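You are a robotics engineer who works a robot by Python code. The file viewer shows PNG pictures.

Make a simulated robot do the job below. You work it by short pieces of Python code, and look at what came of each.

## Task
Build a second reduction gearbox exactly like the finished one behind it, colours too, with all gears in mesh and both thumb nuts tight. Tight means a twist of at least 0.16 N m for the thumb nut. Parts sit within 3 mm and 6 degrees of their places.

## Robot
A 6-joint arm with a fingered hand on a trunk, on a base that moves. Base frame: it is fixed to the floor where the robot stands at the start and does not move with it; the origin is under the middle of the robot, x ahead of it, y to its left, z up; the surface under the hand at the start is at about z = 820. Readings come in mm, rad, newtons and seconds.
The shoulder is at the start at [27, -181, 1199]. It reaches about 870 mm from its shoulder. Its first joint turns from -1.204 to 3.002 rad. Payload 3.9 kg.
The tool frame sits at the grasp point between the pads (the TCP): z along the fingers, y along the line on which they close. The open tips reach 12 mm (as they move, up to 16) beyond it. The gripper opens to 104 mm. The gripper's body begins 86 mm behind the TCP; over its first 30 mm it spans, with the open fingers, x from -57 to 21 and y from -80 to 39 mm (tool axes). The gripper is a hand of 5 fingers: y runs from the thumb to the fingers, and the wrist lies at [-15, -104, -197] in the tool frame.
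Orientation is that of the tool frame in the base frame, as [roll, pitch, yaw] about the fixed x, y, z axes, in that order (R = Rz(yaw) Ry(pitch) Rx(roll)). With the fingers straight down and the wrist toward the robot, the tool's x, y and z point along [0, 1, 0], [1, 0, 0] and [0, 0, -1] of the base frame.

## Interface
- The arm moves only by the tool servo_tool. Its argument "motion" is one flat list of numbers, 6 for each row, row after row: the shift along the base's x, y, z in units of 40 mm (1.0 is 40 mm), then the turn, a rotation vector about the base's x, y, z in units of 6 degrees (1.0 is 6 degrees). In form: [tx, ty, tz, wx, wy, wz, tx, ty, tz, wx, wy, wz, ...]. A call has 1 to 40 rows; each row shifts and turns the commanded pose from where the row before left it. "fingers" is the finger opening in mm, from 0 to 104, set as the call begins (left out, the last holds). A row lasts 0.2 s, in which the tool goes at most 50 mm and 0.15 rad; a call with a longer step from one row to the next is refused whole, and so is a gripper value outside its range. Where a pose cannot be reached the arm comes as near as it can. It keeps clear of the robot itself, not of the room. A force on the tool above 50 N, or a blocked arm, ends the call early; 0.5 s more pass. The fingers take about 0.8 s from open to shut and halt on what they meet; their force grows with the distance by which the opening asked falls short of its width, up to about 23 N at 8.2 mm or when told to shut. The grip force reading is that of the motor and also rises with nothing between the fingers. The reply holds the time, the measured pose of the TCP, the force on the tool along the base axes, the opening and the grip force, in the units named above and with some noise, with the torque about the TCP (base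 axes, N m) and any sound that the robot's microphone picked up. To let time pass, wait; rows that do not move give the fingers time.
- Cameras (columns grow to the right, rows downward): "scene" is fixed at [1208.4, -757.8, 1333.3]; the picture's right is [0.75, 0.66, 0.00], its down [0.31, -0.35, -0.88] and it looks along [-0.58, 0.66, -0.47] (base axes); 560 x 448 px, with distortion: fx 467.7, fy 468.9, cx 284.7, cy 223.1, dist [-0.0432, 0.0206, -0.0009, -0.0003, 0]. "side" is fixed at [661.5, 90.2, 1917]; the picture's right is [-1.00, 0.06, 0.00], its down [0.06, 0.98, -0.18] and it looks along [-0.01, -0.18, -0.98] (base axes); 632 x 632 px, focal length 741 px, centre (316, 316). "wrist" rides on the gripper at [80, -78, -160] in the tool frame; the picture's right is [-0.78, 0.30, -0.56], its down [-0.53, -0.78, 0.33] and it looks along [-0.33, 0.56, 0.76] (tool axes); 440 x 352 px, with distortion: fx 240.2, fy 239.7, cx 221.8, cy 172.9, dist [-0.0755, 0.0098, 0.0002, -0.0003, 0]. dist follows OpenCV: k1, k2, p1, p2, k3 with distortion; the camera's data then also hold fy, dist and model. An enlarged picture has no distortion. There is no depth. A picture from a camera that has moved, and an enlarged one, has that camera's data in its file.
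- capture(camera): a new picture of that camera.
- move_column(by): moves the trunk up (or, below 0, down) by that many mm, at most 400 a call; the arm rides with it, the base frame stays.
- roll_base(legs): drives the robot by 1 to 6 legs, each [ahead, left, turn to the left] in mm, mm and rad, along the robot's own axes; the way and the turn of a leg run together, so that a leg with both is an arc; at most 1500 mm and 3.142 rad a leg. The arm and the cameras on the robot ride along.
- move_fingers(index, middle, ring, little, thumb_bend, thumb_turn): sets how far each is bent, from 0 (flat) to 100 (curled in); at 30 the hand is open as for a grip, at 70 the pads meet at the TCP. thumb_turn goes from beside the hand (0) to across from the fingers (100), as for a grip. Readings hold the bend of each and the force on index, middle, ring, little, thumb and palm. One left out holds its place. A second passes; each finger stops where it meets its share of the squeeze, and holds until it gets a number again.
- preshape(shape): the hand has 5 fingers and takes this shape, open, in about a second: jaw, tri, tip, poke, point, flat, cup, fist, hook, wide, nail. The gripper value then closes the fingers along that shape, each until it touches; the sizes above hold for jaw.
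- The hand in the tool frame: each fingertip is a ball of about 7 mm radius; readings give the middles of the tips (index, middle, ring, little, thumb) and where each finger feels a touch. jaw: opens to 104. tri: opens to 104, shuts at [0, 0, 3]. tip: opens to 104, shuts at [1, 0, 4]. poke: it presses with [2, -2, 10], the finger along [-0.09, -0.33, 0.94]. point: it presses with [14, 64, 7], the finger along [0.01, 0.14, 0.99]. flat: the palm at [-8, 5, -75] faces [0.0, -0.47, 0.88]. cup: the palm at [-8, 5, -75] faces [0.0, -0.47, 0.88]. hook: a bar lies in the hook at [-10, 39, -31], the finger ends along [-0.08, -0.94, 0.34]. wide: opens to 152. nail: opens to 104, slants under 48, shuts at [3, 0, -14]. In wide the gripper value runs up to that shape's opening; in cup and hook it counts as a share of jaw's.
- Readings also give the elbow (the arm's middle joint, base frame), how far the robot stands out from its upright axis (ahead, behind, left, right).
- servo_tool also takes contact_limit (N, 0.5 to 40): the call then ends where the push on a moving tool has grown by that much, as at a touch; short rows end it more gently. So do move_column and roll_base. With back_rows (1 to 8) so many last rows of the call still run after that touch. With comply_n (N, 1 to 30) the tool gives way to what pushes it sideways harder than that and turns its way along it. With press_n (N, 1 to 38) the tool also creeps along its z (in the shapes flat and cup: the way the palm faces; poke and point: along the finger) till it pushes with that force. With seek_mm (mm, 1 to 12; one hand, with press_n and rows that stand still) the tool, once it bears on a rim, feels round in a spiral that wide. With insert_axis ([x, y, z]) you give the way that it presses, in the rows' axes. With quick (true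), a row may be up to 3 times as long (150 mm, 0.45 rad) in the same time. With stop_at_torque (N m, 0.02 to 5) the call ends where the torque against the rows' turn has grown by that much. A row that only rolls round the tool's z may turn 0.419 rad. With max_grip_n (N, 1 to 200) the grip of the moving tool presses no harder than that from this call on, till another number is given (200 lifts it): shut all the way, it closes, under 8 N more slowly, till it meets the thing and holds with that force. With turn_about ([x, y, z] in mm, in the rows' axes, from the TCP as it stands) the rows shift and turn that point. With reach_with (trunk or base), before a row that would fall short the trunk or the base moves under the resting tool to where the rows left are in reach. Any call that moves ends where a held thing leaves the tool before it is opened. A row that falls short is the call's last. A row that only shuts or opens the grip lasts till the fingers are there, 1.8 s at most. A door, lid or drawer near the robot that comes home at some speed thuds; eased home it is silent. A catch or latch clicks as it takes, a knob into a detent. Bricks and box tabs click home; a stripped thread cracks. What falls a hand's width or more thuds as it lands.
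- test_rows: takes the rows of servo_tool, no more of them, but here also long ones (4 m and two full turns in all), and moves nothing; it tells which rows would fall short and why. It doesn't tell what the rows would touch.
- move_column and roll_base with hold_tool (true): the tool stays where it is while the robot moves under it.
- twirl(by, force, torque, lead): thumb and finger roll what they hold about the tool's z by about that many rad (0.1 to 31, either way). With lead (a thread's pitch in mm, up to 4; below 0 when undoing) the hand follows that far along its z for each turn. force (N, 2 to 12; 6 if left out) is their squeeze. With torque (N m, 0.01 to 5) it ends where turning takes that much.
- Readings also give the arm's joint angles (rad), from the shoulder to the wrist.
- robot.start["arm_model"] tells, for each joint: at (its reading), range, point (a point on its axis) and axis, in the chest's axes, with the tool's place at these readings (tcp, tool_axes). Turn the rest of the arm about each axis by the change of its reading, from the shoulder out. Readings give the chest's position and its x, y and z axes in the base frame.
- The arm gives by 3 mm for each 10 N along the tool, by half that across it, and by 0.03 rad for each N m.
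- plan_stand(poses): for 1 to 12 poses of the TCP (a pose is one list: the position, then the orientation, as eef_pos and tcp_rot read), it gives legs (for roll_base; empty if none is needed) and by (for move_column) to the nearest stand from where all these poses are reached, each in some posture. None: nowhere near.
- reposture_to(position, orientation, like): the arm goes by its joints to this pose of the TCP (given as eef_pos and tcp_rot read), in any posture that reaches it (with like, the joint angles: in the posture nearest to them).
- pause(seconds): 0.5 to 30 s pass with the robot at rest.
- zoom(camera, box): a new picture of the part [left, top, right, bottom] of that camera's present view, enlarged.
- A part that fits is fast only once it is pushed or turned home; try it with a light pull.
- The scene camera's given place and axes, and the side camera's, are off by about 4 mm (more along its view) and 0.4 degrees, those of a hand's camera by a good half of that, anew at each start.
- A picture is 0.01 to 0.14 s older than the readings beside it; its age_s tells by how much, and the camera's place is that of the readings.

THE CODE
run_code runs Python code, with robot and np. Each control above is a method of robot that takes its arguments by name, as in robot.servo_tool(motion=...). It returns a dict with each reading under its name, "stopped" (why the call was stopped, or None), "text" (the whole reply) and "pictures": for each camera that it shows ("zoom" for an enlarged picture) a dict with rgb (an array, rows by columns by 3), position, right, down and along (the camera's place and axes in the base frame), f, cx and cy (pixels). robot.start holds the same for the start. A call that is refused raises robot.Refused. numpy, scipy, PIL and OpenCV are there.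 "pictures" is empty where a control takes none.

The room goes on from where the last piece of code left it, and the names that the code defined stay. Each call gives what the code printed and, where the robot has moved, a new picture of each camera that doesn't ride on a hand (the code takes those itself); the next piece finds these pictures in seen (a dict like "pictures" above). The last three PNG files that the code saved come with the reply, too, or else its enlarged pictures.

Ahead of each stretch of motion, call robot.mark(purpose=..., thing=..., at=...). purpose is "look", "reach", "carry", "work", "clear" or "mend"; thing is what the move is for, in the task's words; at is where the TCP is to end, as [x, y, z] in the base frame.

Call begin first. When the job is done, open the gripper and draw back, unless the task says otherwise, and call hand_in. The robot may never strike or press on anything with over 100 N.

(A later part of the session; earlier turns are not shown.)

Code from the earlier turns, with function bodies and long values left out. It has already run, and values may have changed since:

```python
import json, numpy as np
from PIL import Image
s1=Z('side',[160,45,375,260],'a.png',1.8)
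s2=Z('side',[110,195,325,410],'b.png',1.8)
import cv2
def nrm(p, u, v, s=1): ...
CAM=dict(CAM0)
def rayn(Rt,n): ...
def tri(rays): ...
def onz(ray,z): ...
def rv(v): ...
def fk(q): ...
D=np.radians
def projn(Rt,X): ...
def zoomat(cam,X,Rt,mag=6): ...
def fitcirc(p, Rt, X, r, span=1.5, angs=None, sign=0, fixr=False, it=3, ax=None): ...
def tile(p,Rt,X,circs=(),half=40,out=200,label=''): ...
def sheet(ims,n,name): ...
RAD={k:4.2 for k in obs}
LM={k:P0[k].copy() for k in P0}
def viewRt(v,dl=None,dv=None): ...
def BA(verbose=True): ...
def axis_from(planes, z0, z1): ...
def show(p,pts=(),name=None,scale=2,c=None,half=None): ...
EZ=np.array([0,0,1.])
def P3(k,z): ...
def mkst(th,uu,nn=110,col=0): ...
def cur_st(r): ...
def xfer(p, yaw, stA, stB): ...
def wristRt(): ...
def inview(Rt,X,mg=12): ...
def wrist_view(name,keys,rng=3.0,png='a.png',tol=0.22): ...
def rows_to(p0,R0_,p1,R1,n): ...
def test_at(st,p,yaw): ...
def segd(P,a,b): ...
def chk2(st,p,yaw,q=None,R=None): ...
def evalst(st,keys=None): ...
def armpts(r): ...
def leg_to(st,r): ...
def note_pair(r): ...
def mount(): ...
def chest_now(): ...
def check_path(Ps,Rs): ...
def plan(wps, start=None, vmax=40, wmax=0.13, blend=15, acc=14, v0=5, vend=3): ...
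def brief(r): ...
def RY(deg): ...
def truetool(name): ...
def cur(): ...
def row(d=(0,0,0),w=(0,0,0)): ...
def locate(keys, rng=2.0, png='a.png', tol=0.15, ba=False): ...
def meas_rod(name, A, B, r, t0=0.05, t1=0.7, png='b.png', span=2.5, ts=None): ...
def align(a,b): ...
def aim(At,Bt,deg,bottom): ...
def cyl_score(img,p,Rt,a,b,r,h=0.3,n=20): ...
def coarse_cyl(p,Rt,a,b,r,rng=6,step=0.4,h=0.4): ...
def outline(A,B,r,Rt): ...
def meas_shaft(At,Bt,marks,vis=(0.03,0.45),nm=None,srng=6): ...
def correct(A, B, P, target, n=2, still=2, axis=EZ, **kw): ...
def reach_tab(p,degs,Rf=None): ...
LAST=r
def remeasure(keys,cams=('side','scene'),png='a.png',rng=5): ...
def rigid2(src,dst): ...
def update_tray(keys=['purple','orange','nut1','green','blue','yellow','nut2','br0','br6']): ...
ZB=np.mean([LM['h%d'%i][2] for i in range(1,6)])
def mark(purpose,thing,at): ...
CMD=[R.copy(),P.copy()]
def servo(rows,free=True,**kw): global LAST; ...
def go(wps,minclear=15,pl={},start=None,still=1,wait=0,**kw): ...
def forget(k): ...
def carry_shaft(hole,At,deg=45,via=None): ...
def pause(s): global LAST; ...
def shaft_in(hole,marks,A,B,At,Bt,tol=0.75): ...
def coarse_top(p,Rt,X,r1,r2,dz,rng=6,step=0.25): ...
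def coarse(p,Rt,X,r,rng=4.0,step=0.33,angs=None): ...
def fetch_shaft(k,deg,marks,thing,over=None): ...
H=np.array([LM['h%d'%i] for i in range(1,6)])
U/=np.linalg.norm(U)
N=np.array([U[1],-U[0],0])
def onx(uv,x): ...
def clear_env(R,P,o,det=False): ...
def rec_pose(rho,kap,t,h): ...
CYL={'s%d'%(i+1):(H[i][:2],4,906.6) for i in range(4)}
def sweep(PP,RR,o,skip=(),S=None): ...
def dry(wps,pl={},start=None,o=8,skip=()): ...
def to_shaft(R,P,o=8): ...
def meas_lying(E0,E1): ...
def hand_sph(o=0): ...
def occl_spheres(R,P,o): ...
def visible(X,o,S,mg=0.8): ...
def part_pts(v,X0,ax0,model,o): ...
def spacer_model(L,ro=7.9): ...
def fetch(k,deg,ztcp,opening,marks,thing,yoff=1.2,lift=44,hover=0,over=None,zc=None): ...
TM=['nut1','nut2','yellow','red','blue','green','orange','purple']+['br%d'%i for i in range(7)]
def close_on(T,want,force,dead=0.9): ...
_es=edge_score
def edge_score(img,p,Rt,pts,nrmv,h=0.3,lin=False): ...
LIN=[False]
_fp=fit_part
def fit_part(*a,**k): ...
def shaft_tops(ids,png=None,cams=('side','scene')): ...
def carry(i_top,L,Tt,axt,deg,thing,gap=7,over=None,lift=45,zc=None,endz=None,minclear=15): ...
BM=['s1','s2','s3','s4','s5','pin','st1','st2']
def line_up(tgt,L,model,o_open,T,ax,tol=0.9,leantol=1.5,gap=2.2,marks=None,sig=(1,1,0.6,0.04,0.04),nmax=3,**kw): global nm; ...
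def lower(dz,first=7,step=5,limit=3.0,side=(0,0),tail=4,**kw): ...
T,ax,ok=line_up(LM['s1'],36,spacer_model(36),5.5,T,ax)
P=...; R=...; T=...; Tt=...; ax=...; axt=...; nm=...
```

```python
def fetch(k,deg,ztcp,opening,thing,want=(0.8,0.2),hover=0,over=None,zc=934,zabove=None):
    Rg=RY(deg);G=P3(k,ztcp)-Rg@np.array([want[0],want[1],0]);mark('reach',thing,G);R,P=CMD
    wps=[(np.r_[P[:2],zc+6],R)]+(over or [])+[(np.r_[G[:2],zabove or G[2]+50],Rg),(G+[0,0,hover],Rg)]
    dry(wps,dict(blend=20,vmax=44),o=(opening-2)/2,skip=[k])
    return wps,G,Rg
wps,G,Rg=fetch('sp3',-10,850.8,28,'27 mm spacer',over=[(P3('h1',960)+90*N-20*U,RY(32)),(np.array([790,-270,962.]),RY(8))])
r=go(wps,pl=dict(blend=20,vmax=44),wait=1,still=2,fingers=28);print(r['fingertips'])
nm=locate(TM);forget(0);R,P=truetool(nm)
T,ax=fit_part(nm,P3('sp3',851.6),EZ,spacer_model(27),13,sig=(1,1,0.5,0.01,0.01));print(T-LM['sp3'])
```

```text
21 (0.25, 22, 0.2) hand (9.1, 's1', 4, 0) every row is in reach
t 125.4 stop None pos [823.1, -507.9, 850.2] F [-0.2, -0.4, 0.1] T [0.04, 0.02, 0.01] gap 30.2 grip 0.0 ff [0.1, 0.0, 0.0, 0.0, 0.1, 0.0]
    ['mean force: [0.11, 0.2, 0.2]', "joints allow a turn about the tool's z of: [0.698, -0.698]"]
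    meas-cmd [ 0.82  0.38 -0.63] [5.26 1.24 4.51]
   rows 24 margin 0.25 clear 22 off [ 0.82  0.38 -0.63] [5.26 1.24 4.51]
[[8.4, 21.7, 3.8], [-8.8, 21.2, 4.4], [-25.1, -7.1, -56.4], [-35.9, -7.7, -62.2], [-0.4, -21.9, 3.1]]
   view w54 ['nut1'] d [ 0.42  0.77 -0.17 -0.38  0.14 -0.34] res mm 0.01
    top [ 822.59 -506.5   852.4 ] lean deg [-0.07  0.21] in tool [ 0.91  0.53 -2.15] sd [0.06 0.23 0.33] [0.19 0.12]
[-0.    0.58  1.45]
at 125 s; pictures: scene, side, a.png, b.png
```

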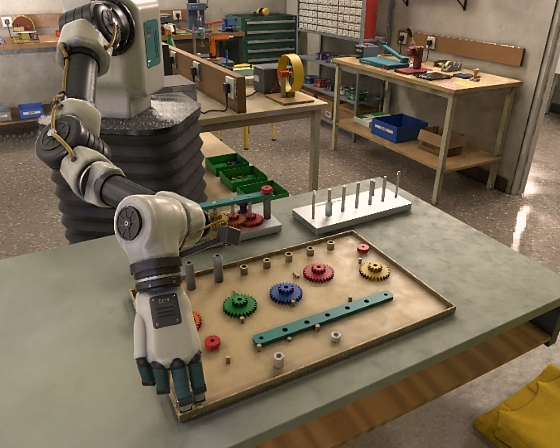

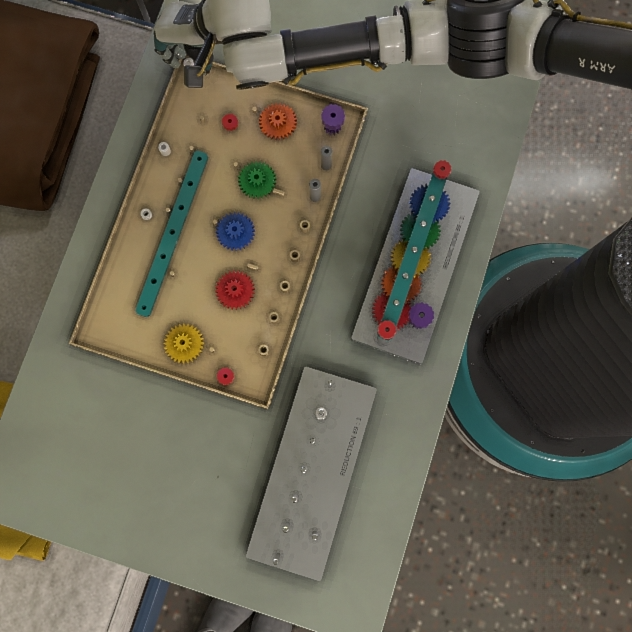

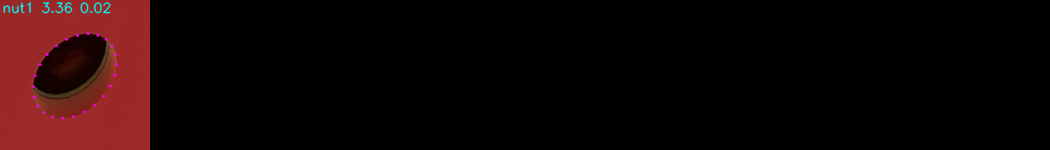

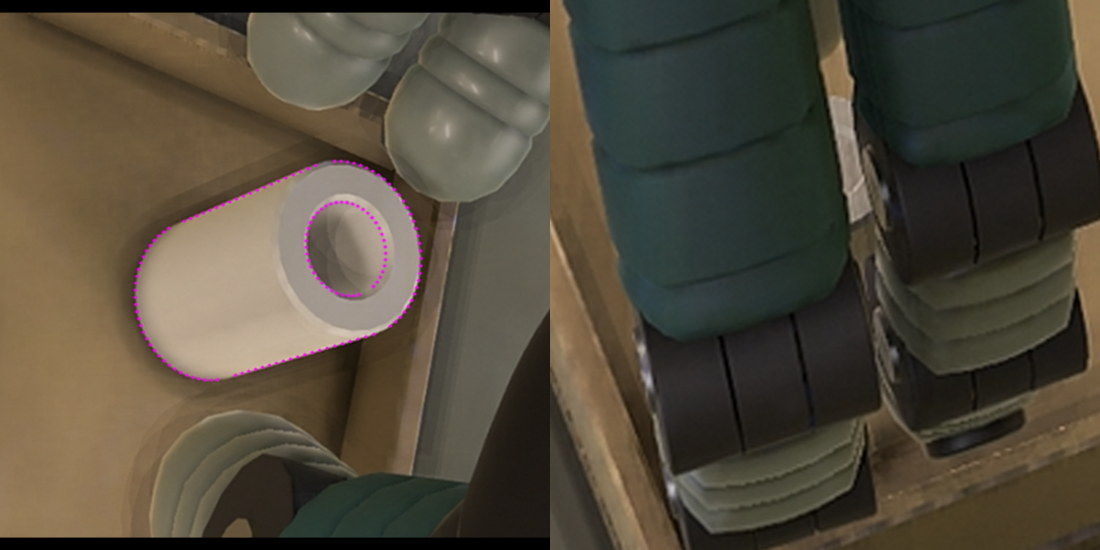

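```python
r=servo(row()*3,fingers=0,max_grip_n=5);print(r['fingertips'])
nm=locate(TM);forget(0);R,P=truetool(nm)
T,ax=fit_part(nm,P3('sp3',851.6),EZ,spacer_model(27),5.5,sig=(1.5,1.5,0.3,0.08,0.08),png='c.png',cams=('wrist',));Tt,axt=R.T@(T-P),R.T@ax
del CYL['sp3']
def mix(a,f=0.5): v=a*f+(1-f)*np.array([0,0,-1.]);return v/np.linalg.norm(v)
r=carry(LM['s2'],27,Tt,mix(axt),38,'27 mm spacer onto the second shaft',over=[(np.array([785,-270,965.]),RY(12)),(P3('h1',960)+80*N-10*U,RY(34))],lift=55,endz=867,gap=6)
nm=locate(BM);R,P=truetool(nm)
T,ax=fit_part(nm,P+R@Tt,R@mix(axt),spacer_model(27),5.5,sig=(1.5,1.5,0.7,0.08,0.08));print(LM['s2']-(T-27*ax))
```

```text
t 127.2 stop None pos [822.9, -508.0, 850.1] F [-0.1, -0.3, 1.1] T [-0.01, -0.04, -0.03] gap 8.0 grip 3.7 ff [1.7, 2.0, 0.0, 0.0, 3.5, 0.1]
    ['mean force: [-0.1, -0.16, 0.27]', 'touch: [[4.8, 5.6, 3.7], [-6.0, 3.9, 4.1], -, -, [-1.2, -9.5, 2.4]]', "joints allow a turn about the tool's z of: [0.698, -0.698]"]
    meas-cmd [ 0.45  0.16 -0.61] [4.74 2.03 2.06]
[[8.7, 9.4, 3.8], [-8.2, 8.9, 4.0], [-24.8, -7.1, -61.4], [-36.1, -7.0, -66.0], [0.0, -15.8, 3.6]]
   view w55 ['nut1'] d [ 0.38  1.01 -0.26 -0.47  0.1  -0.36] res mm 0.01
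    top [ 819.5  -505.87  851.44] lean deg [-0.16 -0.13] in tool [ 0.16 -2.14 -1.37] sd [0.08 0.22 0.31] [0.2  0.18]
20 (0.17, 20, 0.2) hand (21.8, 's2', 0, 19) every row is in reach
t 132.0 stop None pos [669.1, 85.3, 939.9] F [-0.2, 0.5, 0.4] T [-0.01, 0.02, -0.01] gap 7.4 grip 3.7 ff [2.1, 2.5, 0.0, 0.0, 3.6, 0.0]
    ['mean force: [-0.12, 0.01, 0.17]', 'touch: [[4.6, 5.7, 4.0], [-6.0, 4.3, 4.4], -, -, [-0.3, -9.9, 2.5]]', "joints allow a turn about the tool's z of: [0.0, -1.745]"]
    meas-cmd [-0.44  1.28  2.74] [ 4.29  3.2  -4.13]
   rows 22 margin 0.17 clear 20 off [-0.44  1.28  2.74] [ 4.29  3.2  -4.13]
[[8.7, 9.4, 3.8], [-8.8, 8.9, 4.1], [-25.0, -5.8, -62.2], [-36.6, -6.0, -68.5], [0.0, -15.8, 3.6]]
   view w56 ['s1', 's3', 's4', 's5', 'pin', 'st1', 'st2'] d [-0.36  0.79  1.68 -0.31  0.37  0.04] res mm 0.19
    top [667.32  84.79 941.52] lean deg [1.58 0.73] in tool [ 0.   -2.03 -1.21] sd [0.03 0.03 0.02] [0.12 0.13]
[ 0.76 -0.52 -7.93]
at 132 s; pictures: scene, side, c.png, a.png, b.png
```

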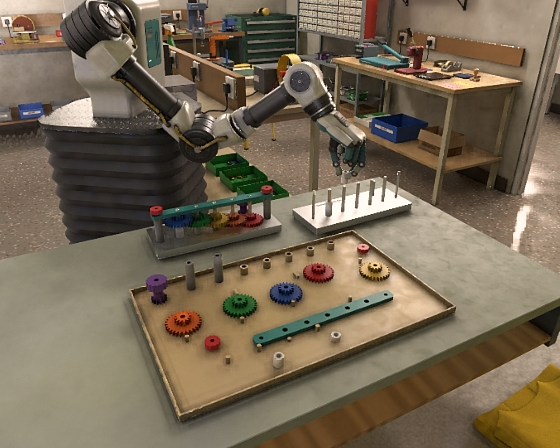

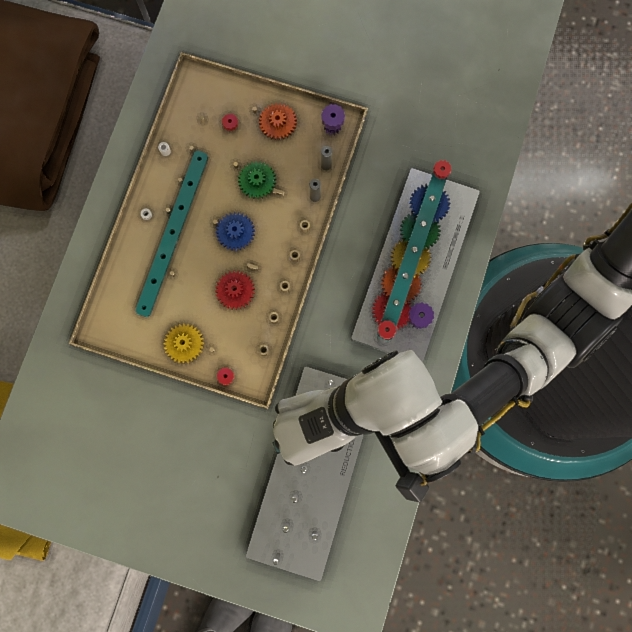

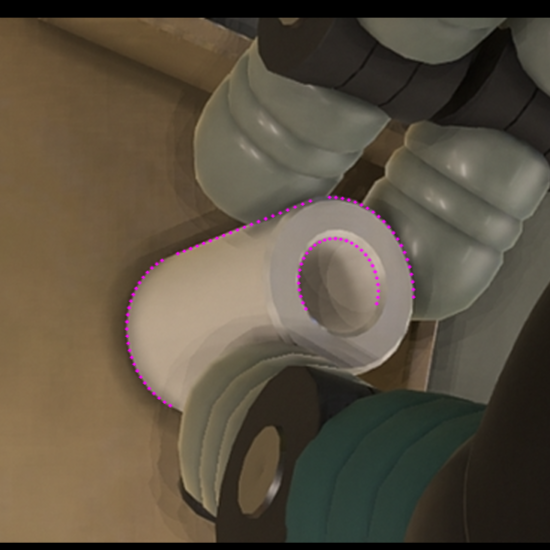

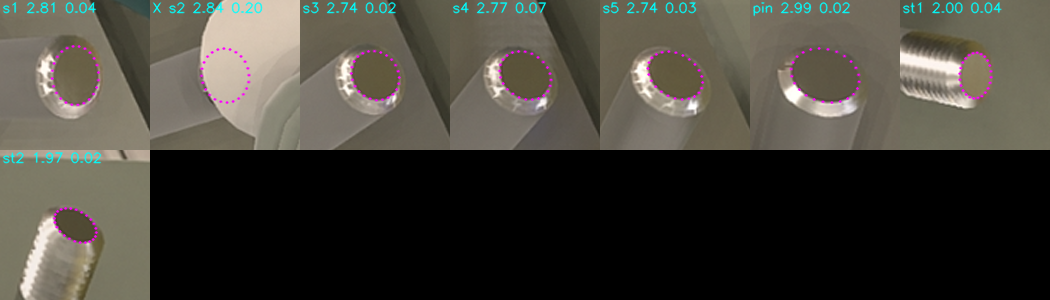

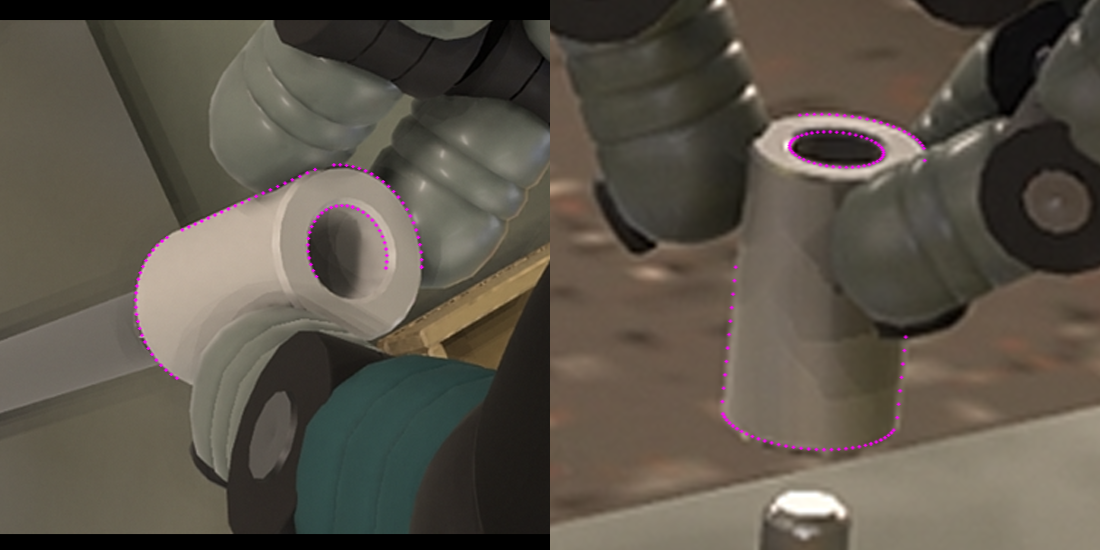

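```python
def slide(tgt,L,T,ax,zend,limit=3.0,gap=2.5,step=5,first=7):
    A=T-L*ax;e=tgt-A;dz0=e[2]+gap
    R,P=truetool(nm);Q=align(ax,EZ);w=cv2.Rodrigues(Q)[0].ravel()
    if np.linalg.norm(w)<D(1.0): Q=np.eye(3);w=w*0
    goal=A+[e[0]*0.85,e[1]*0.85,dz0];d=goal+Q@(P-A)-P
    rows=row(d/2,w/2)*2+row([0,0,-first/2])*2;rest=goal[2]-zend-first-4;n=int(np.ceil(rest/step))
    rows+=row([0,0,-rest/n])*n+row([0,0,-2])*2+row()
    return servo(rows,contact_limit=limit)
R,P=truetool(nm);Tt,axt=R.T@(T-P),R.T@ax
r=slide(LM['s2'],27,T,ax,ZB+0.4)
nm=locate(['s1','s3','s4','s5','pin']);R,P=truetool(nm)
T,ax=fit_part(nm,P+R@Tt,R@axt,spacer_model(27)[1:],5.5,sig=(1,1,1,0.04,0.04));print(T-H[1])
```

```text
t 134.3 stop None pos [670.0, 84.6, 922.8] F [-0.9, 0.6, 0.6] T [0.03, 0.03, -0.04] gap 9.1 grip 5.0 ff [2.8, 2.7, 0.1, 0.0, 4.2, 0.0]
    ['touch: [[5.1, 5.3, 4.1], [-6.1, 3.8, 3.9], -, -, [0.6, -9.0, 2.5]]', "out of reach, approached as far as the arm can: row 6 (row 6: the arm would meet the robot's body; short by 4.0 mm and 0.0 rad)", "joints allow a turn about the tool's z of: [0.0, -1.92]"]
    meas-cmd [ 0.42  0.45 56.96] [ 0.96 -0.06 -3.6 ]
   view w57 ['s4', 's5', 'pin'] d [ 0.63 -0.12  0.43  0.26  1.26 -0.93] res mm 0.22
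    top [667.81  82.39 924.06] lean deg [-0.54 -2.21] in tool [-0.53 -2.58 -1.69] sd [0.06 0.07 0.03] [0.22 0.2 ]
[ 0.59 -1.72 83.39]
at 134 s; pictures: scene, side, a.png, b.png
```

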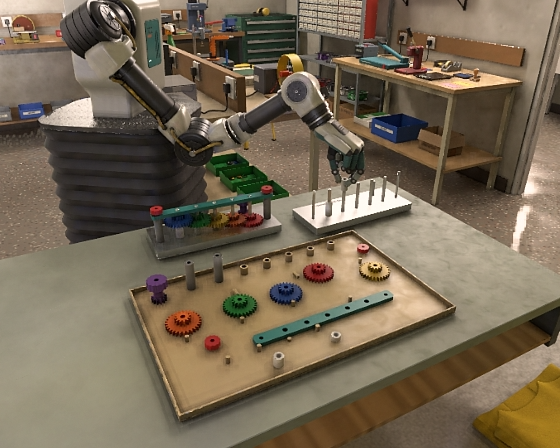

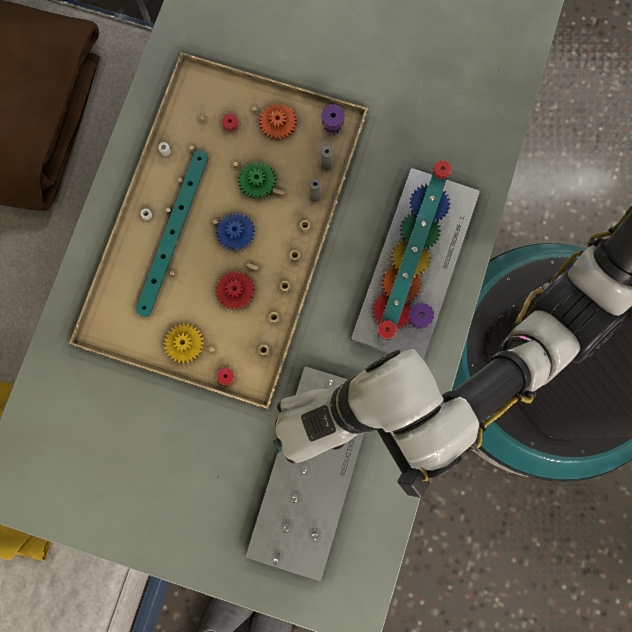

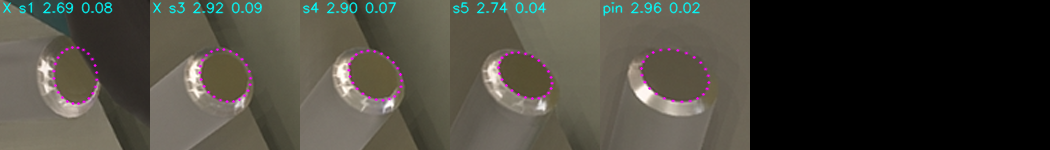

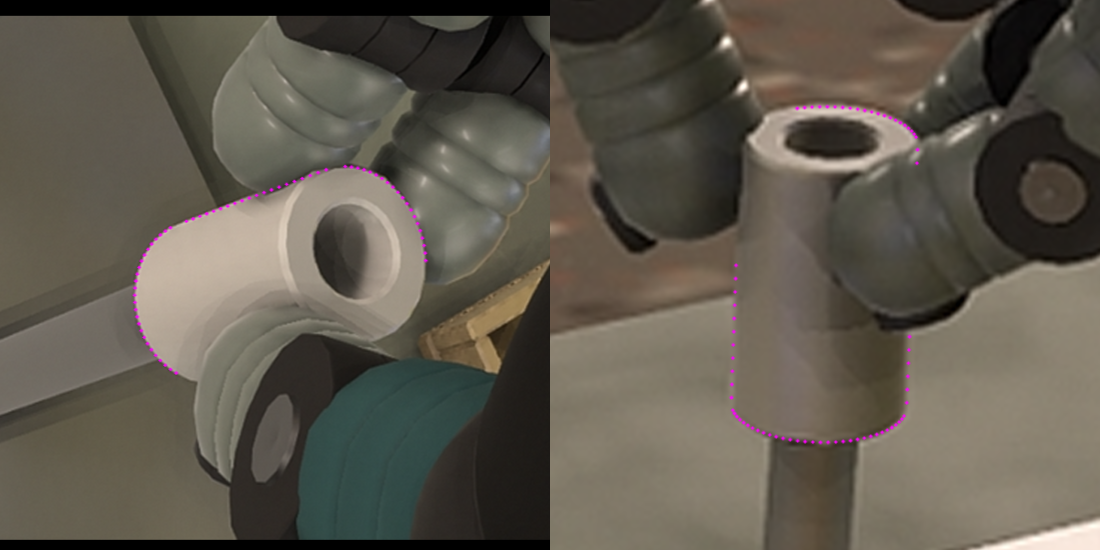

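```python
CMD[0],CMD[1]=cur()
def test_pose(P1,R1,via=None):
    R,P=CMD;rows=[]
    for (Pv,Rv) in (via or [])+[(P1,R1)]:
        rows+=rows_to(P,R,Pv,Rv,4);P,R=np.array(Pv),Rv
    t=robot.test_rows(motion=rows)['text'].split('\n')[0]
    return 'ok' if t.startswith('every') else t[t.find('(')+1:][:75]
for i,z in((1,866),(2,858),(3,852),(4,858)):
    for dg in(38,42,46,50):
        print(i+1,dg,test_pose(np.r_[H[i][:2],z],RY(dg),via=[(np.r_[H[i][:2],930],RY(dg))]))
```

```text
2 38 row 8: the arm would meet the robot's body; short by 6.0 mm and 0.0 rad; th
2 42 ok
2 46 ok
2 50 ok
3 38 row 3: the arm would meet the robot's body; short by 7.0 mm and 0.0 rad; th
3 42 ok
3 46 ok
3 50 ok
4 38 row 1: the arm would meet the robot's body; short by 11.0 mm and 0.0 rad; a
4 42 ok
4 46 ok
4 50 ok
5 38 row 1: the arm would meet the robot's body; short by 21.0 mm and 0.0 rad; a
5 42 ok
5 46 ok
5 50 ok
at 134 s; pictures: scene, side
```

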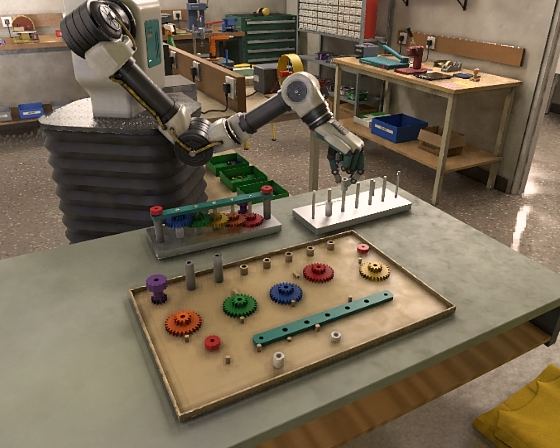

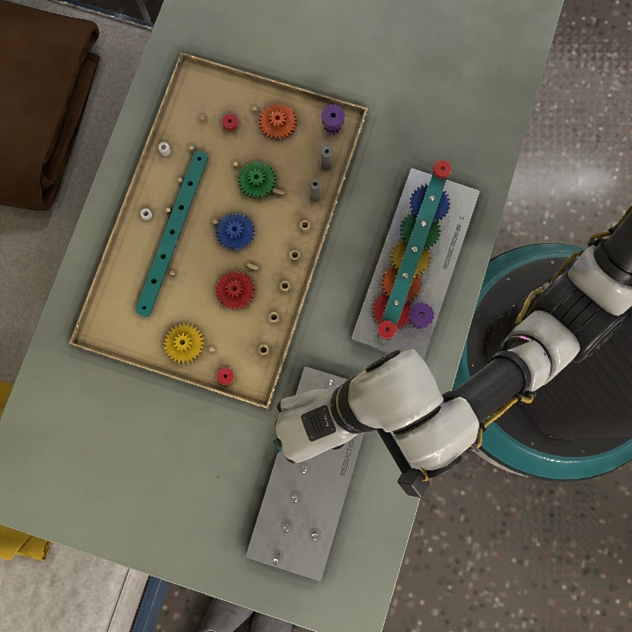

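```python
def tested(rows):
    t=robot.test_rows(motion=[float(v) for v in rows])['text'].split('\n')[0]
    if not t.startswith('every'): raise RuntimeError(t)
    return rows
R,P=truetool(nm);Tt,axt=R.T@(T-P),R.T@ax
Q=rv([0,0,D(6)]);d=(T+[-0.45,1.3,0])+Q@(P-T)-P;dz=T[2]-27-ZB-0.4
rows=row(d/2+[0,0,-2],[0,0,D(3)])*2+row([0,0,-(dz-8)/10])*10+row([0,0,-2])*2+row()
r=servo(tested(rows),contact_limit=3)
nm=locate(['s3','s4','s5','pin']);R,P=truetool(nm)
T,ax=fit_part(nm,P+R@Tt,R@axt,spacer_model(27)[1:],5.5,sig=(1,1,1,0.04,0.04));print(T-H[1])
```

```text
t 137.6 stop None pos [669.2, 83.4, 865.6] F [0.3, 0.4, 1.2] T [-0.01, -0.02, -0.02] gap 7.7 grip 4.7 ff [2.4, 3.4, 0.0, 0.0, 4.8, 0.1]
    ['touch: [[5.0, 4.7, 4.0], [-6.2, 3.3, 4.2], -, -, [-0.5, -8.8, 3.4]]', "joints allow a turn about the tool's z of: [0.0, -2.094]"]
    meas-cmd [ 0.   -2.31 -0.87] [-1.74  2.49  1.84]
   view w58 ['s3', 's4', 's5', 'pin'] d [ 0.26 -0.8  -0.14  0.73  0.71 -0.83] res mm 0.14
    top [668.11  83.21 867.8 ] lean deg [ 0.58 -2.46] in tool [-0.48 -1.76 -1.45] sd [0.09 0.09 0.03] [0.26 0.27]
[ 0.89 -0.9  27.13]
at 138 s; pictures: scene, side, a.png, b.png
```

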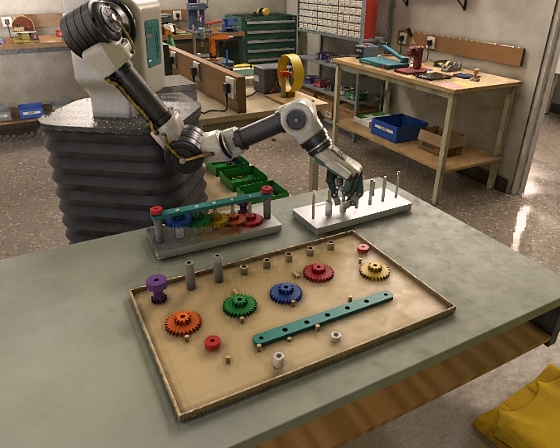

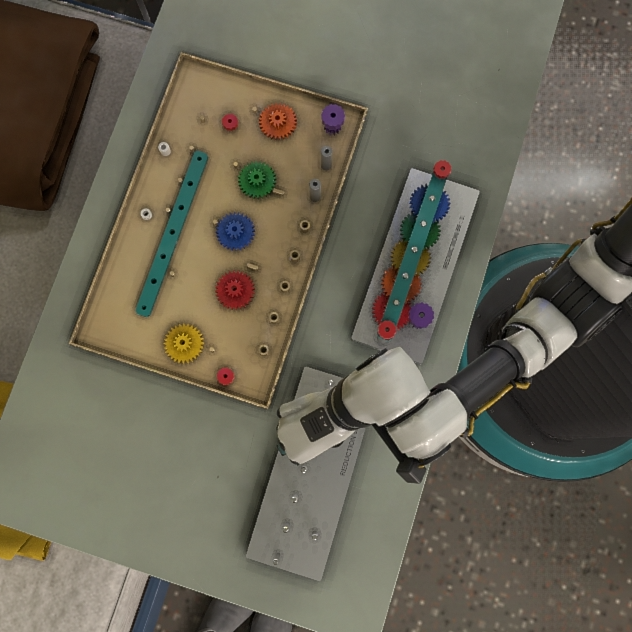

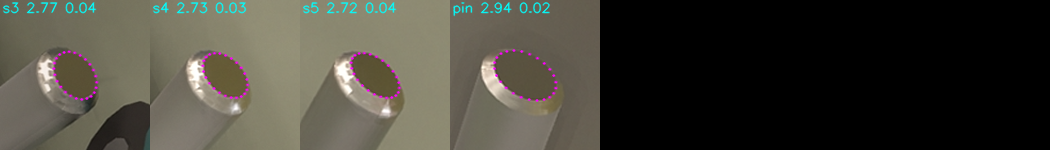

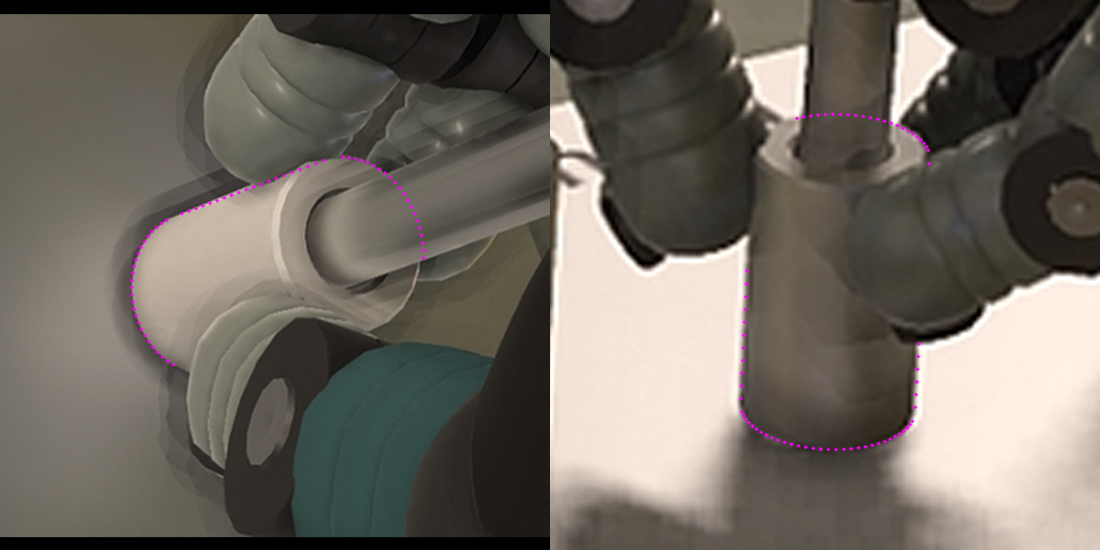

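```python
def clickpair(uv_scene,uv_side,name='a.png'):
    ps=robot.zoom(camera='scene',box=[uv_scene[0]-46,uv_scene[1]-37,uv_scene[0]+47,uv_scene[1]+37])['pictures']['zoom']
    pt=robot.zoom(camera='side',box=[uv_side[0]-52,uv_side[1]-52,uv_side[0]+53,uv_side[1]+53])['pictures']['zoom']
    im=np.zeros((632,1192,3),np.uint8);im[:ps['rgb'].shape[0],:560]=ps['rgb'];im[:,560:]=pt['rgb'][:632,:632];Image.fromarray(im).save(name);return ps,pt
pa,pb=clickpair((181,400),(180,58),'a.png');pc,pd=clickpair((450,308),(74,343),'b.png')
```

```text
at 138 s; pictures: a.png, b.png
```

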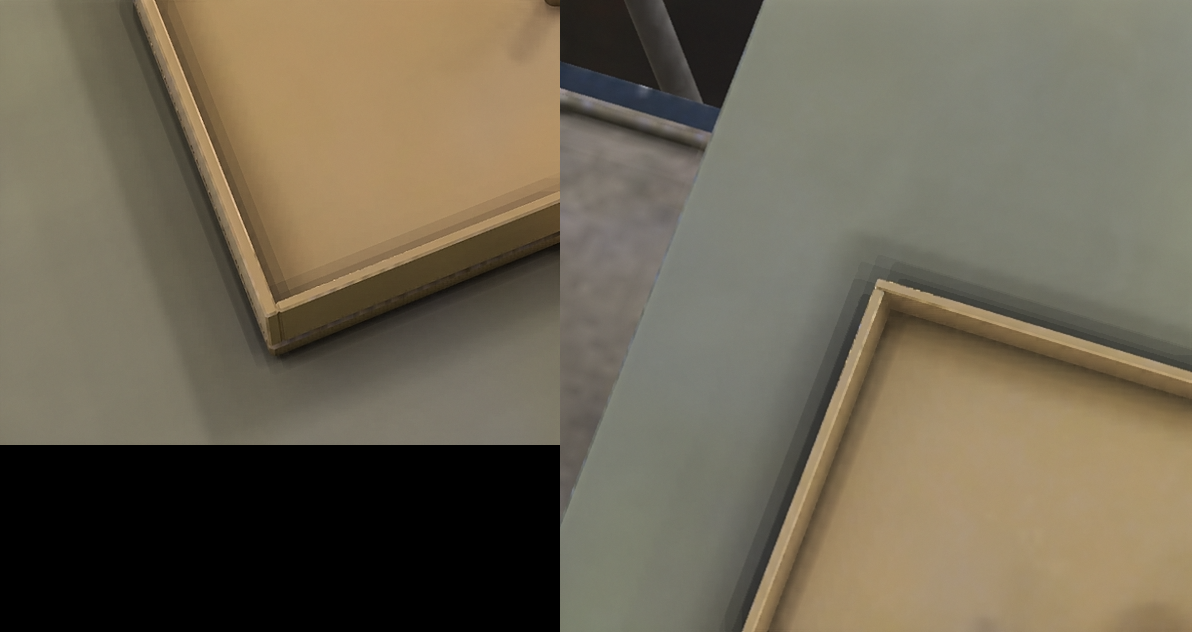

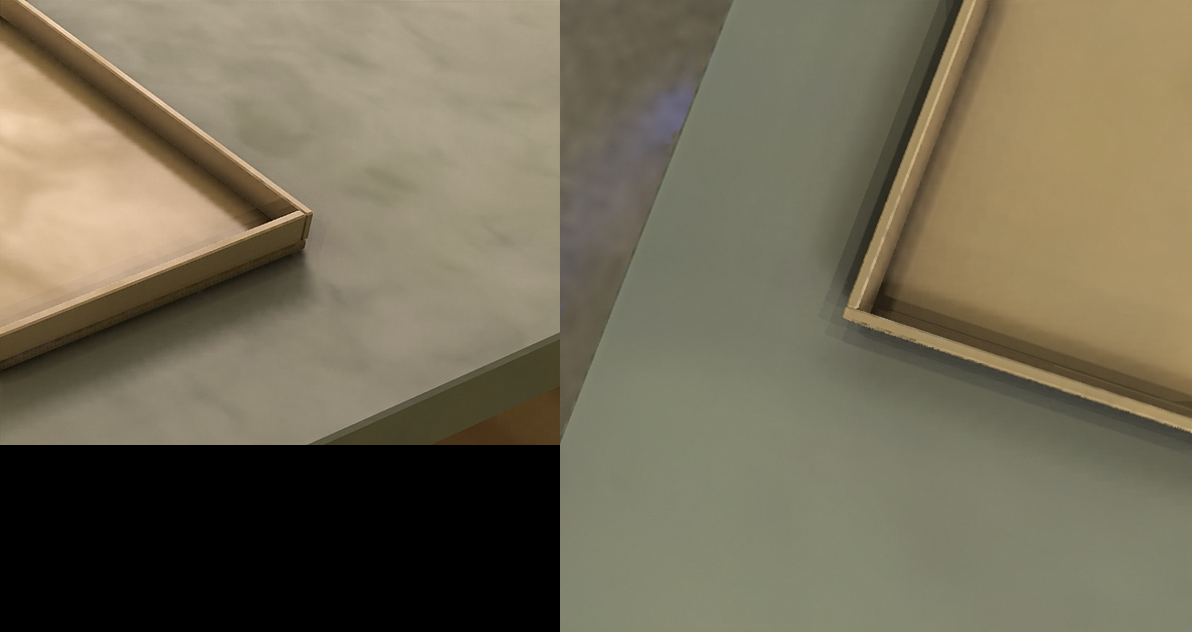

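```python
C1,e1=tri([rayn(CAM['scene'],nrm(pa,274,309)),rayn(CAM['side'],nrm(pb,882-560,287))]);C2,e2=tri([rayn(CAM['scene'],nrm(pc,305,212)),rayn(CAM['side'],nrm(pd,852-560,313))]);print(C1,e1,C2,e2)
zr=(C1[2]+C2[2])/2
C3=onz(rayn(CAM['side'],nrm(s2,838,1120,1.8)),zr);C4=onz(rayn(CAM['side'],nrm(s1,1092,338,1.8)),zr);print(C3,C4)
RIM=np.vstack([a+(b-a)*np.linspace(0,1,120)[:,None] for a,b in((C1,C2),(C2,C3),(C3,C4),(C4,C1))])
pegs={'pg%d'%i:onz(rayn(CAM['side'],nrm(p_,*uv,1.8)),837) for i,(p_,uv) in enumerate([(s1,(502,338)),(s1,(402,631)),(s1,(294,937)),(s1,(167,546)),(s1,(107,713)),(s1,(44,873)),(s2,(331,415)),(s2,(541,816)),(s1,(629,772)),(s2,(757,374))])}
for k,X in pegs.items(): CYL[k]=(X[:2]+[0.7,-0.3],3.2,837)
for k in['sh1','sh2','sh3','sh4','sh5']: CYL['so'+k]=(LM[k][:2],7.5,841)
for i in range(25): CYL['bb%d'%i]=((LM['br0']+(LM['br6']-LM['br0'])*i/24)[:2],11,832.8)
def rimclear(R,P,o):
    S=hand_sph(o);X=P+S[:,:3]@R.T;return round(float((np.linalg.norm(X[:,None]-RIM[None],axis=2).min(1)-1.5-S[:,3]).min()),1)
for dg in(0,15,30):
    G=P3('sp2',841.3)-RY(dg)@[0.5,-1,0];print(dg,rimclear(RY(dg),G,12),sweep([G],[RY(dg)],12,skip=['sp2']))
    G=P3('sp1',836)-RY(dg)@[0.5,-1,0];print('  sp1',rimclear(RY(dg),G,12),sweep([G],[RY(dg)],12,skip=['sp1']))
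```

```text
[ 835.97 -532.87  833.79] [np.float64(0.19920532751659045), np.float64(0.19920532751671866)] [1014.9   -81.68  833.5 ] [np.float64(0.10477157898898302), np.float64(0.1047715789888908)]
[728.46  30.41 833.64] [ 551.16 -420.7   833.64]
0 1.6 (11.6, 'pg3', 0, 0)
  sp1 -1.8 (6.5, 'pg5', 0, 0)
15 -0.0 (9.8, 'pg3', 1, 0)
  sp1 -2.2 (3.7, 'pg5', 0, 0)
30 -0.1 (11.4, 'pg3', 0, 0)
  sp1 -1.6 (3.6, 'pg5', 1, 0)
at 138 s; pictures: none, as the robot has not moved
```

```python
wps,G,Rg=fetch('sp2',5,841.6,23,'18 mm spacer',want=(0.3,-0.3),over=[(P3('h2',960)+90*N-20*U,RY(36)),(np.array([815,-220,958.]),RY(15))])
r=go(wps,pl=dict(blend=20,vmax=44),wait=1,still=2,fingers=23);print(r['fingertips'])
nm=locate(TM);forget(0);R,P=truetool(nm)
T,ax=fit_part(nm,P3('sp2',842.6),EZ,spacer_model(18),12,sig=(1,1,0.3,0.01,0.01),cams=('wrist',));print(T-LM['sp2'])
```

```text
19 (0.19, 30, 0.1) hand (5.0, 's2', 0, 2) every row is in reach
t 143.3 stop None pos [867.5, -375.8, 842.1] F [-0.2, -0.3, 0.0] T [0.02, 0.0, -0.01] gap 22.2 grip 0.1 ff [0.0, 0.1, 0.0, 0.0, 0.1, 0.1]
    ['mean force: [-0.02, 0.03, 0.07]', "joints allow a turn about the tool's z of: [0.698, -0.698]"]
    meas-cmd [ 0.11  0.55 -0.54] [-1.56  2.7   7.31]
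   rows 22 margin 0.19 clear 30 off [ 0.11  0.55 -0.54] [-1.56  2.7   7.31]
[[7.7, 19.5, 3.7], [-9.6, 20.0, 4.7], [-24.6, -6.8, -55.6], [-36.3, -7.9, -61.8], [-0.3, -20.4, 2.7]]
   view w59 ['br0', 'br1', 'br2', 'br3'] d [ 1.39  1.22 -0.73 -0.02  0.   -1.29] res mm 0.04
    top [ 867.26 -374.92  843.14] lean deg [-0.17  0.04] in tool [ 0.96  0.45 -2.17] sd [0.11 0.19 0.3 ] [0.24 0.21]
[-0.1   0.41  1.2 ]
at 143 s; pictures: scene, side, a.png, b.png
```

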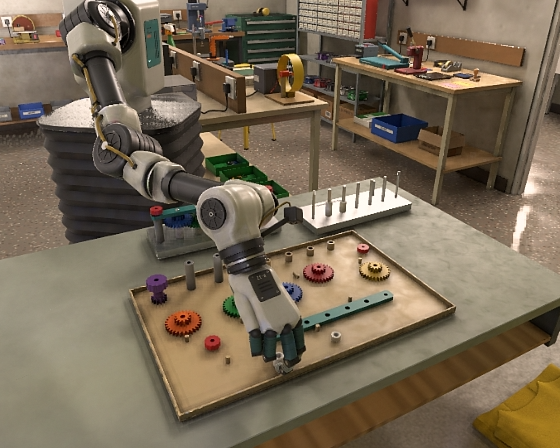

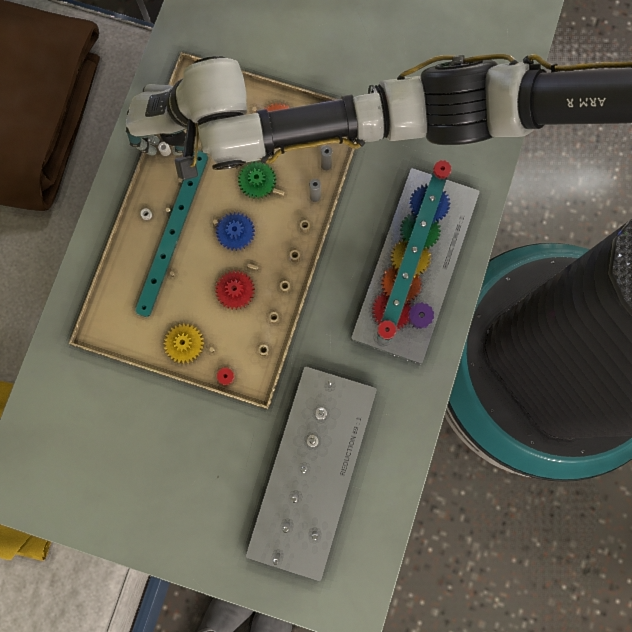

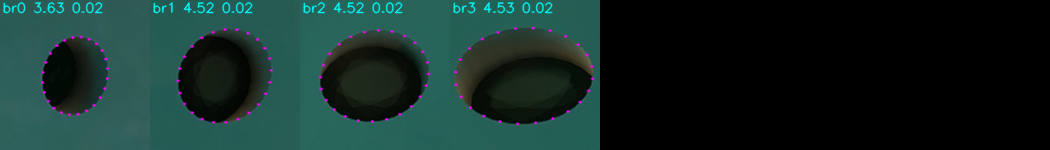

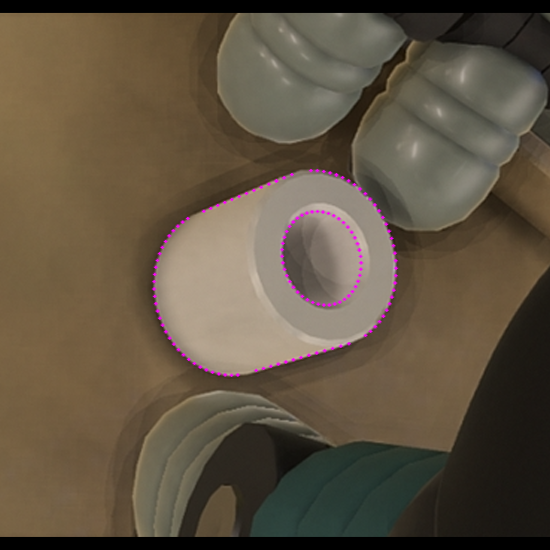

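```python
def grab_measure(k,L,model,force,o,ztop,png='c.png',**kw):
    global nm
    r=servo(row()*3,fingers=0,max_grip_n=force);print(r['fingertips'])
    nm=locate([m for m in TM if m!=k]);forget(0);R,P=truetool(nm)
    T,ax=fit_part(nm,P3(k,ztop),EZ,model,o,sig=(1.7,1.7,0.3,0.07,0.07),png=png,cams=('wrist',),**kw)
    CYL.pop(k,None)
    if k in TM: TM.remove(k)
    return R.T@(T-P),R.T@ax
Tt,axt=grab_measure('sp2',18,spacer_model(18),5,5.5,842.6)
assert LAST['finger forces'][4]>1
r=carry(LM['s3'],18,Tt,mix(axt),44,'18 mm spacer onto the middle shaft',over=[(np.array([820,-230,958.]),RY(18)),(P3('h2',955)+80*N-10*U,RY(40))],lift=55,endz=858,gap=5)
nm=locate(BM);R,P=truetool(nm)
T,ax=fit_part(nm,P+R@Tt,R@mix(axt),spacer_model(18),5.5,sig=(1.5,1.5,0.7,0.08,0.08));print(LM['s3']-(T-18*ax))
```

```text
t 144.9 stop None pos [867.5, -376.1, 842.2] F [0.7, 0.3, -0.6] T [-0.01, 0.0, 0.02] gap 7.1 grip 4.9 ff [2.4, 2.8, 0.0, 0.0, 5.3, 0.0]
    ['mean force: [-0.03, 0.04, 0.33]', 'touch: [[5.8, 7.6, 3.5], [-4.6, 6.2, 4.0], -, -, [0.1, -6.7, 2.4]]', "joints allow a turn about the tool's z of: [0.698, -0.698]"]
    meas-cmd [ 0.03  0.12 -0.32] [-2.34  2.32  5.47]
[[8.9, 11.5, 4.8], [-8.2, 10.7, 5.0], [-25.3, -6.1, -61.8], [-36.2, -6.4, -66.7], [0.2, -12.8, 2.8]]
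   view w60 ['br0', 'br1', 'br2'] d [ 1.34  1.09 -0.91 -0.37  0.26 -0.85] res mm 0.06
    top [ 867.08 -374.99  842.64] lean deg [ 1.9  -0.07] in tool [ 1.04  0.38 -1.44] sd [0.1  0.16 0.25] [0.26 0.31]
19 (0.15, 28, 0.1) hand (12.7, 's3', 4, 18) every row is in reach
t 149.8 stop None pos [682.8, 119.4, 929.1] F [-0.2, -0.3, -0.1] T [-0.01, 0.01, -0.02] gap 8.2 grip 5.1 ff [2.7, 2.9, 0.0, 0.0, 5.1, 0.1]
    ['mean force: [-0.1, -0.04, 0.03]', 'touch: [[4.6, 6.8, 3.9], [-6.0, 6.0, 3.2], -, -, [-1.4, -7.1, 3.1]]', "joints allow a turn about the tool's z of: [0.0, -1.92]"]
    meas-cmd [ 0.72 -1.26  0.63] [ 0.66  1.65 -0.9 ]
   rows 21 margin 0.15 clear 28 off [ 0.72 -1.26  0.63] [ 0.66  1.65 -0.9 ]
[[8.4, 11.7, 4.1], [-8.7, 9.7, 4.3], [-24.2, -5.0, -64.6], [-36.4, -6.1, -68.7], [0.1, -11.6, 3.5]]
   view w61 ['s4', 'pin', 'st2'] d [ 0.73 -0.34  0.34  0.8   1.02 -0.71] res mm 0.11
    top [683.23 119.82 930.78] lean deg [ 1.86 -1.37] in tool [ 0.5   0.48 -1.88] sd [0.03 0.03 0.02] [0.19 0.21]
[-1.05  1.49 -6.2 ]
at 150 s; pictures: scene, side, c.png, a.png, b.png
```

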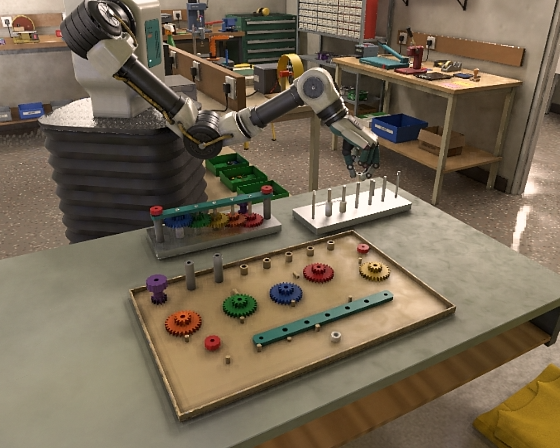

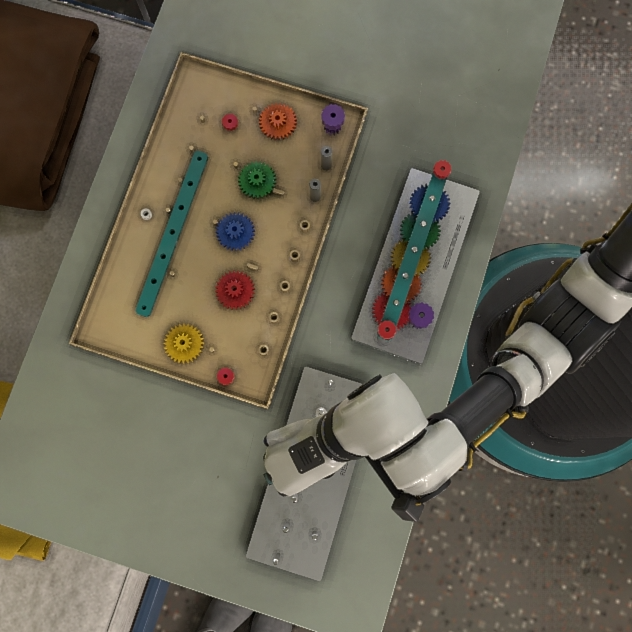

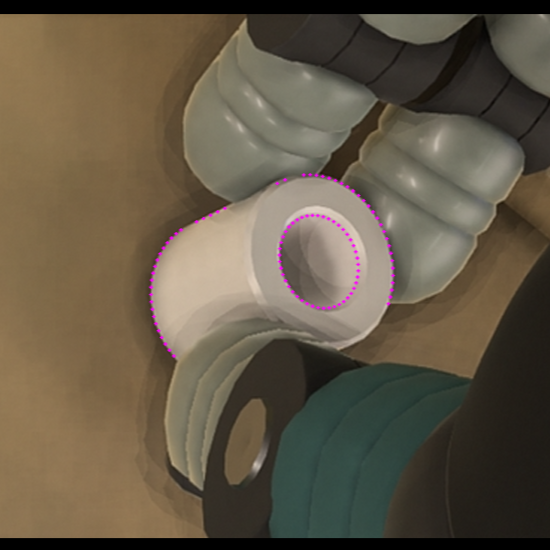

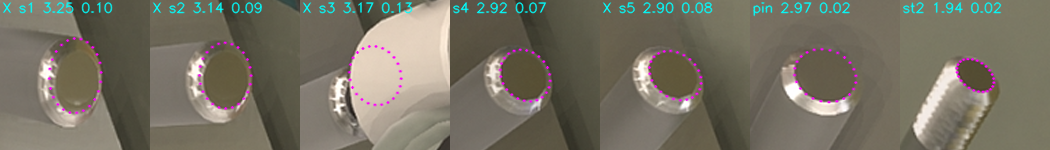

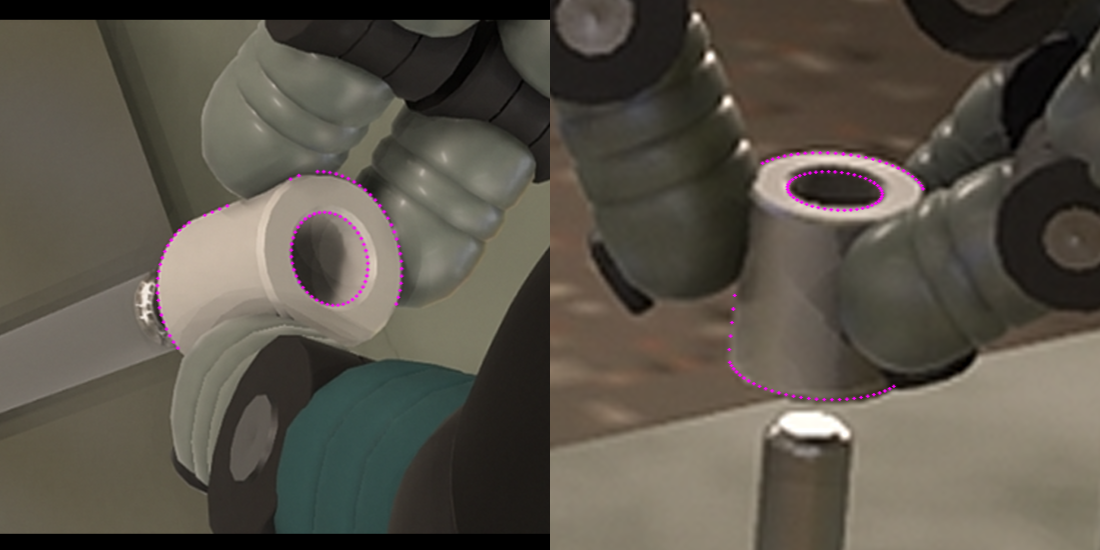

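```python
def slide(tgt,L,T,ax,zend,limit=3.0,gap=2.5,step=5,first=7,leantol=1.0):
    A=T-L*ax;e=tgt-A;dz0=e[2]+gap
    R,P=truetool(nm);Q=align(ax,EZ);w=cv2.Rodrigues(Q)[0].ravel()
    if np.linalg.norm(w)<D(leantol): Q=np.eye(3);w=w*0
    goal=A+[e[0]*0.9,e[1]*0.9,dz0];d=goal+Q@(P-A)-P
    rows=row(d/2,w/2)*2+row()+row([0,0,-first/2])*2;rest=goal[2]-zend-first-4;n=int(np.ceil(rest/step))
    rows+=row([0,0,-rest/n])*n+row([0,0,-2])*2+row()
    return servo(tested(rows),contact_limit=limit)
R,P=truetool(nm);Tt,axt=R.T@(T-P),R.T@ax
r=slide(LM['s3'],18,T,ax,ZB+0.5,leantol=3)
nm=locate(['s4','s5','pin']);R,P=truetool(nm)
T,ax=fit_part(nm,P+R@Tt,R@axt,spacer_model(18)[1:],5.5,sig=(1,1,1,0.04,0.04));print(T-H[2])
```

```text
t 154.0 stop None pos [681.4, 121.3, 858.6] F [0.4, -1.7, 1.0] T [0.04, 0.0, -0.01] gap 7.3 grip 4.9 ff [2.7, 2.6, 0.0, 0.0, 5.1, 0.1]
    ['touch: [[6.4, 6.7, 4.4], [-4.3, 7.2, 4.3], -, -, [0.7, -6.0, 3.2]]', "joints allow a turn about the tool's z of: [0.0, -1.745]"]
    meas-cmd [0.78 0.01 1.79] [ 0.44  0.65 -1.61]
   view w62 ['s4', 's5', 'pin'] d [ 0.1   0.79 -0.27 -0.23  0.27 -1.32] res mm 0.14
    top [681.83 122.08 859.73] lean deg [ 1.   -1.74] in tool [ 0.56  0.65 -1.29] sd [0.08 0.08 0.03] [0.39 0.44]
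[ 0.3   0.29 19.  ]
at 154 s; pictures: scene, side, a.png, b.png
```

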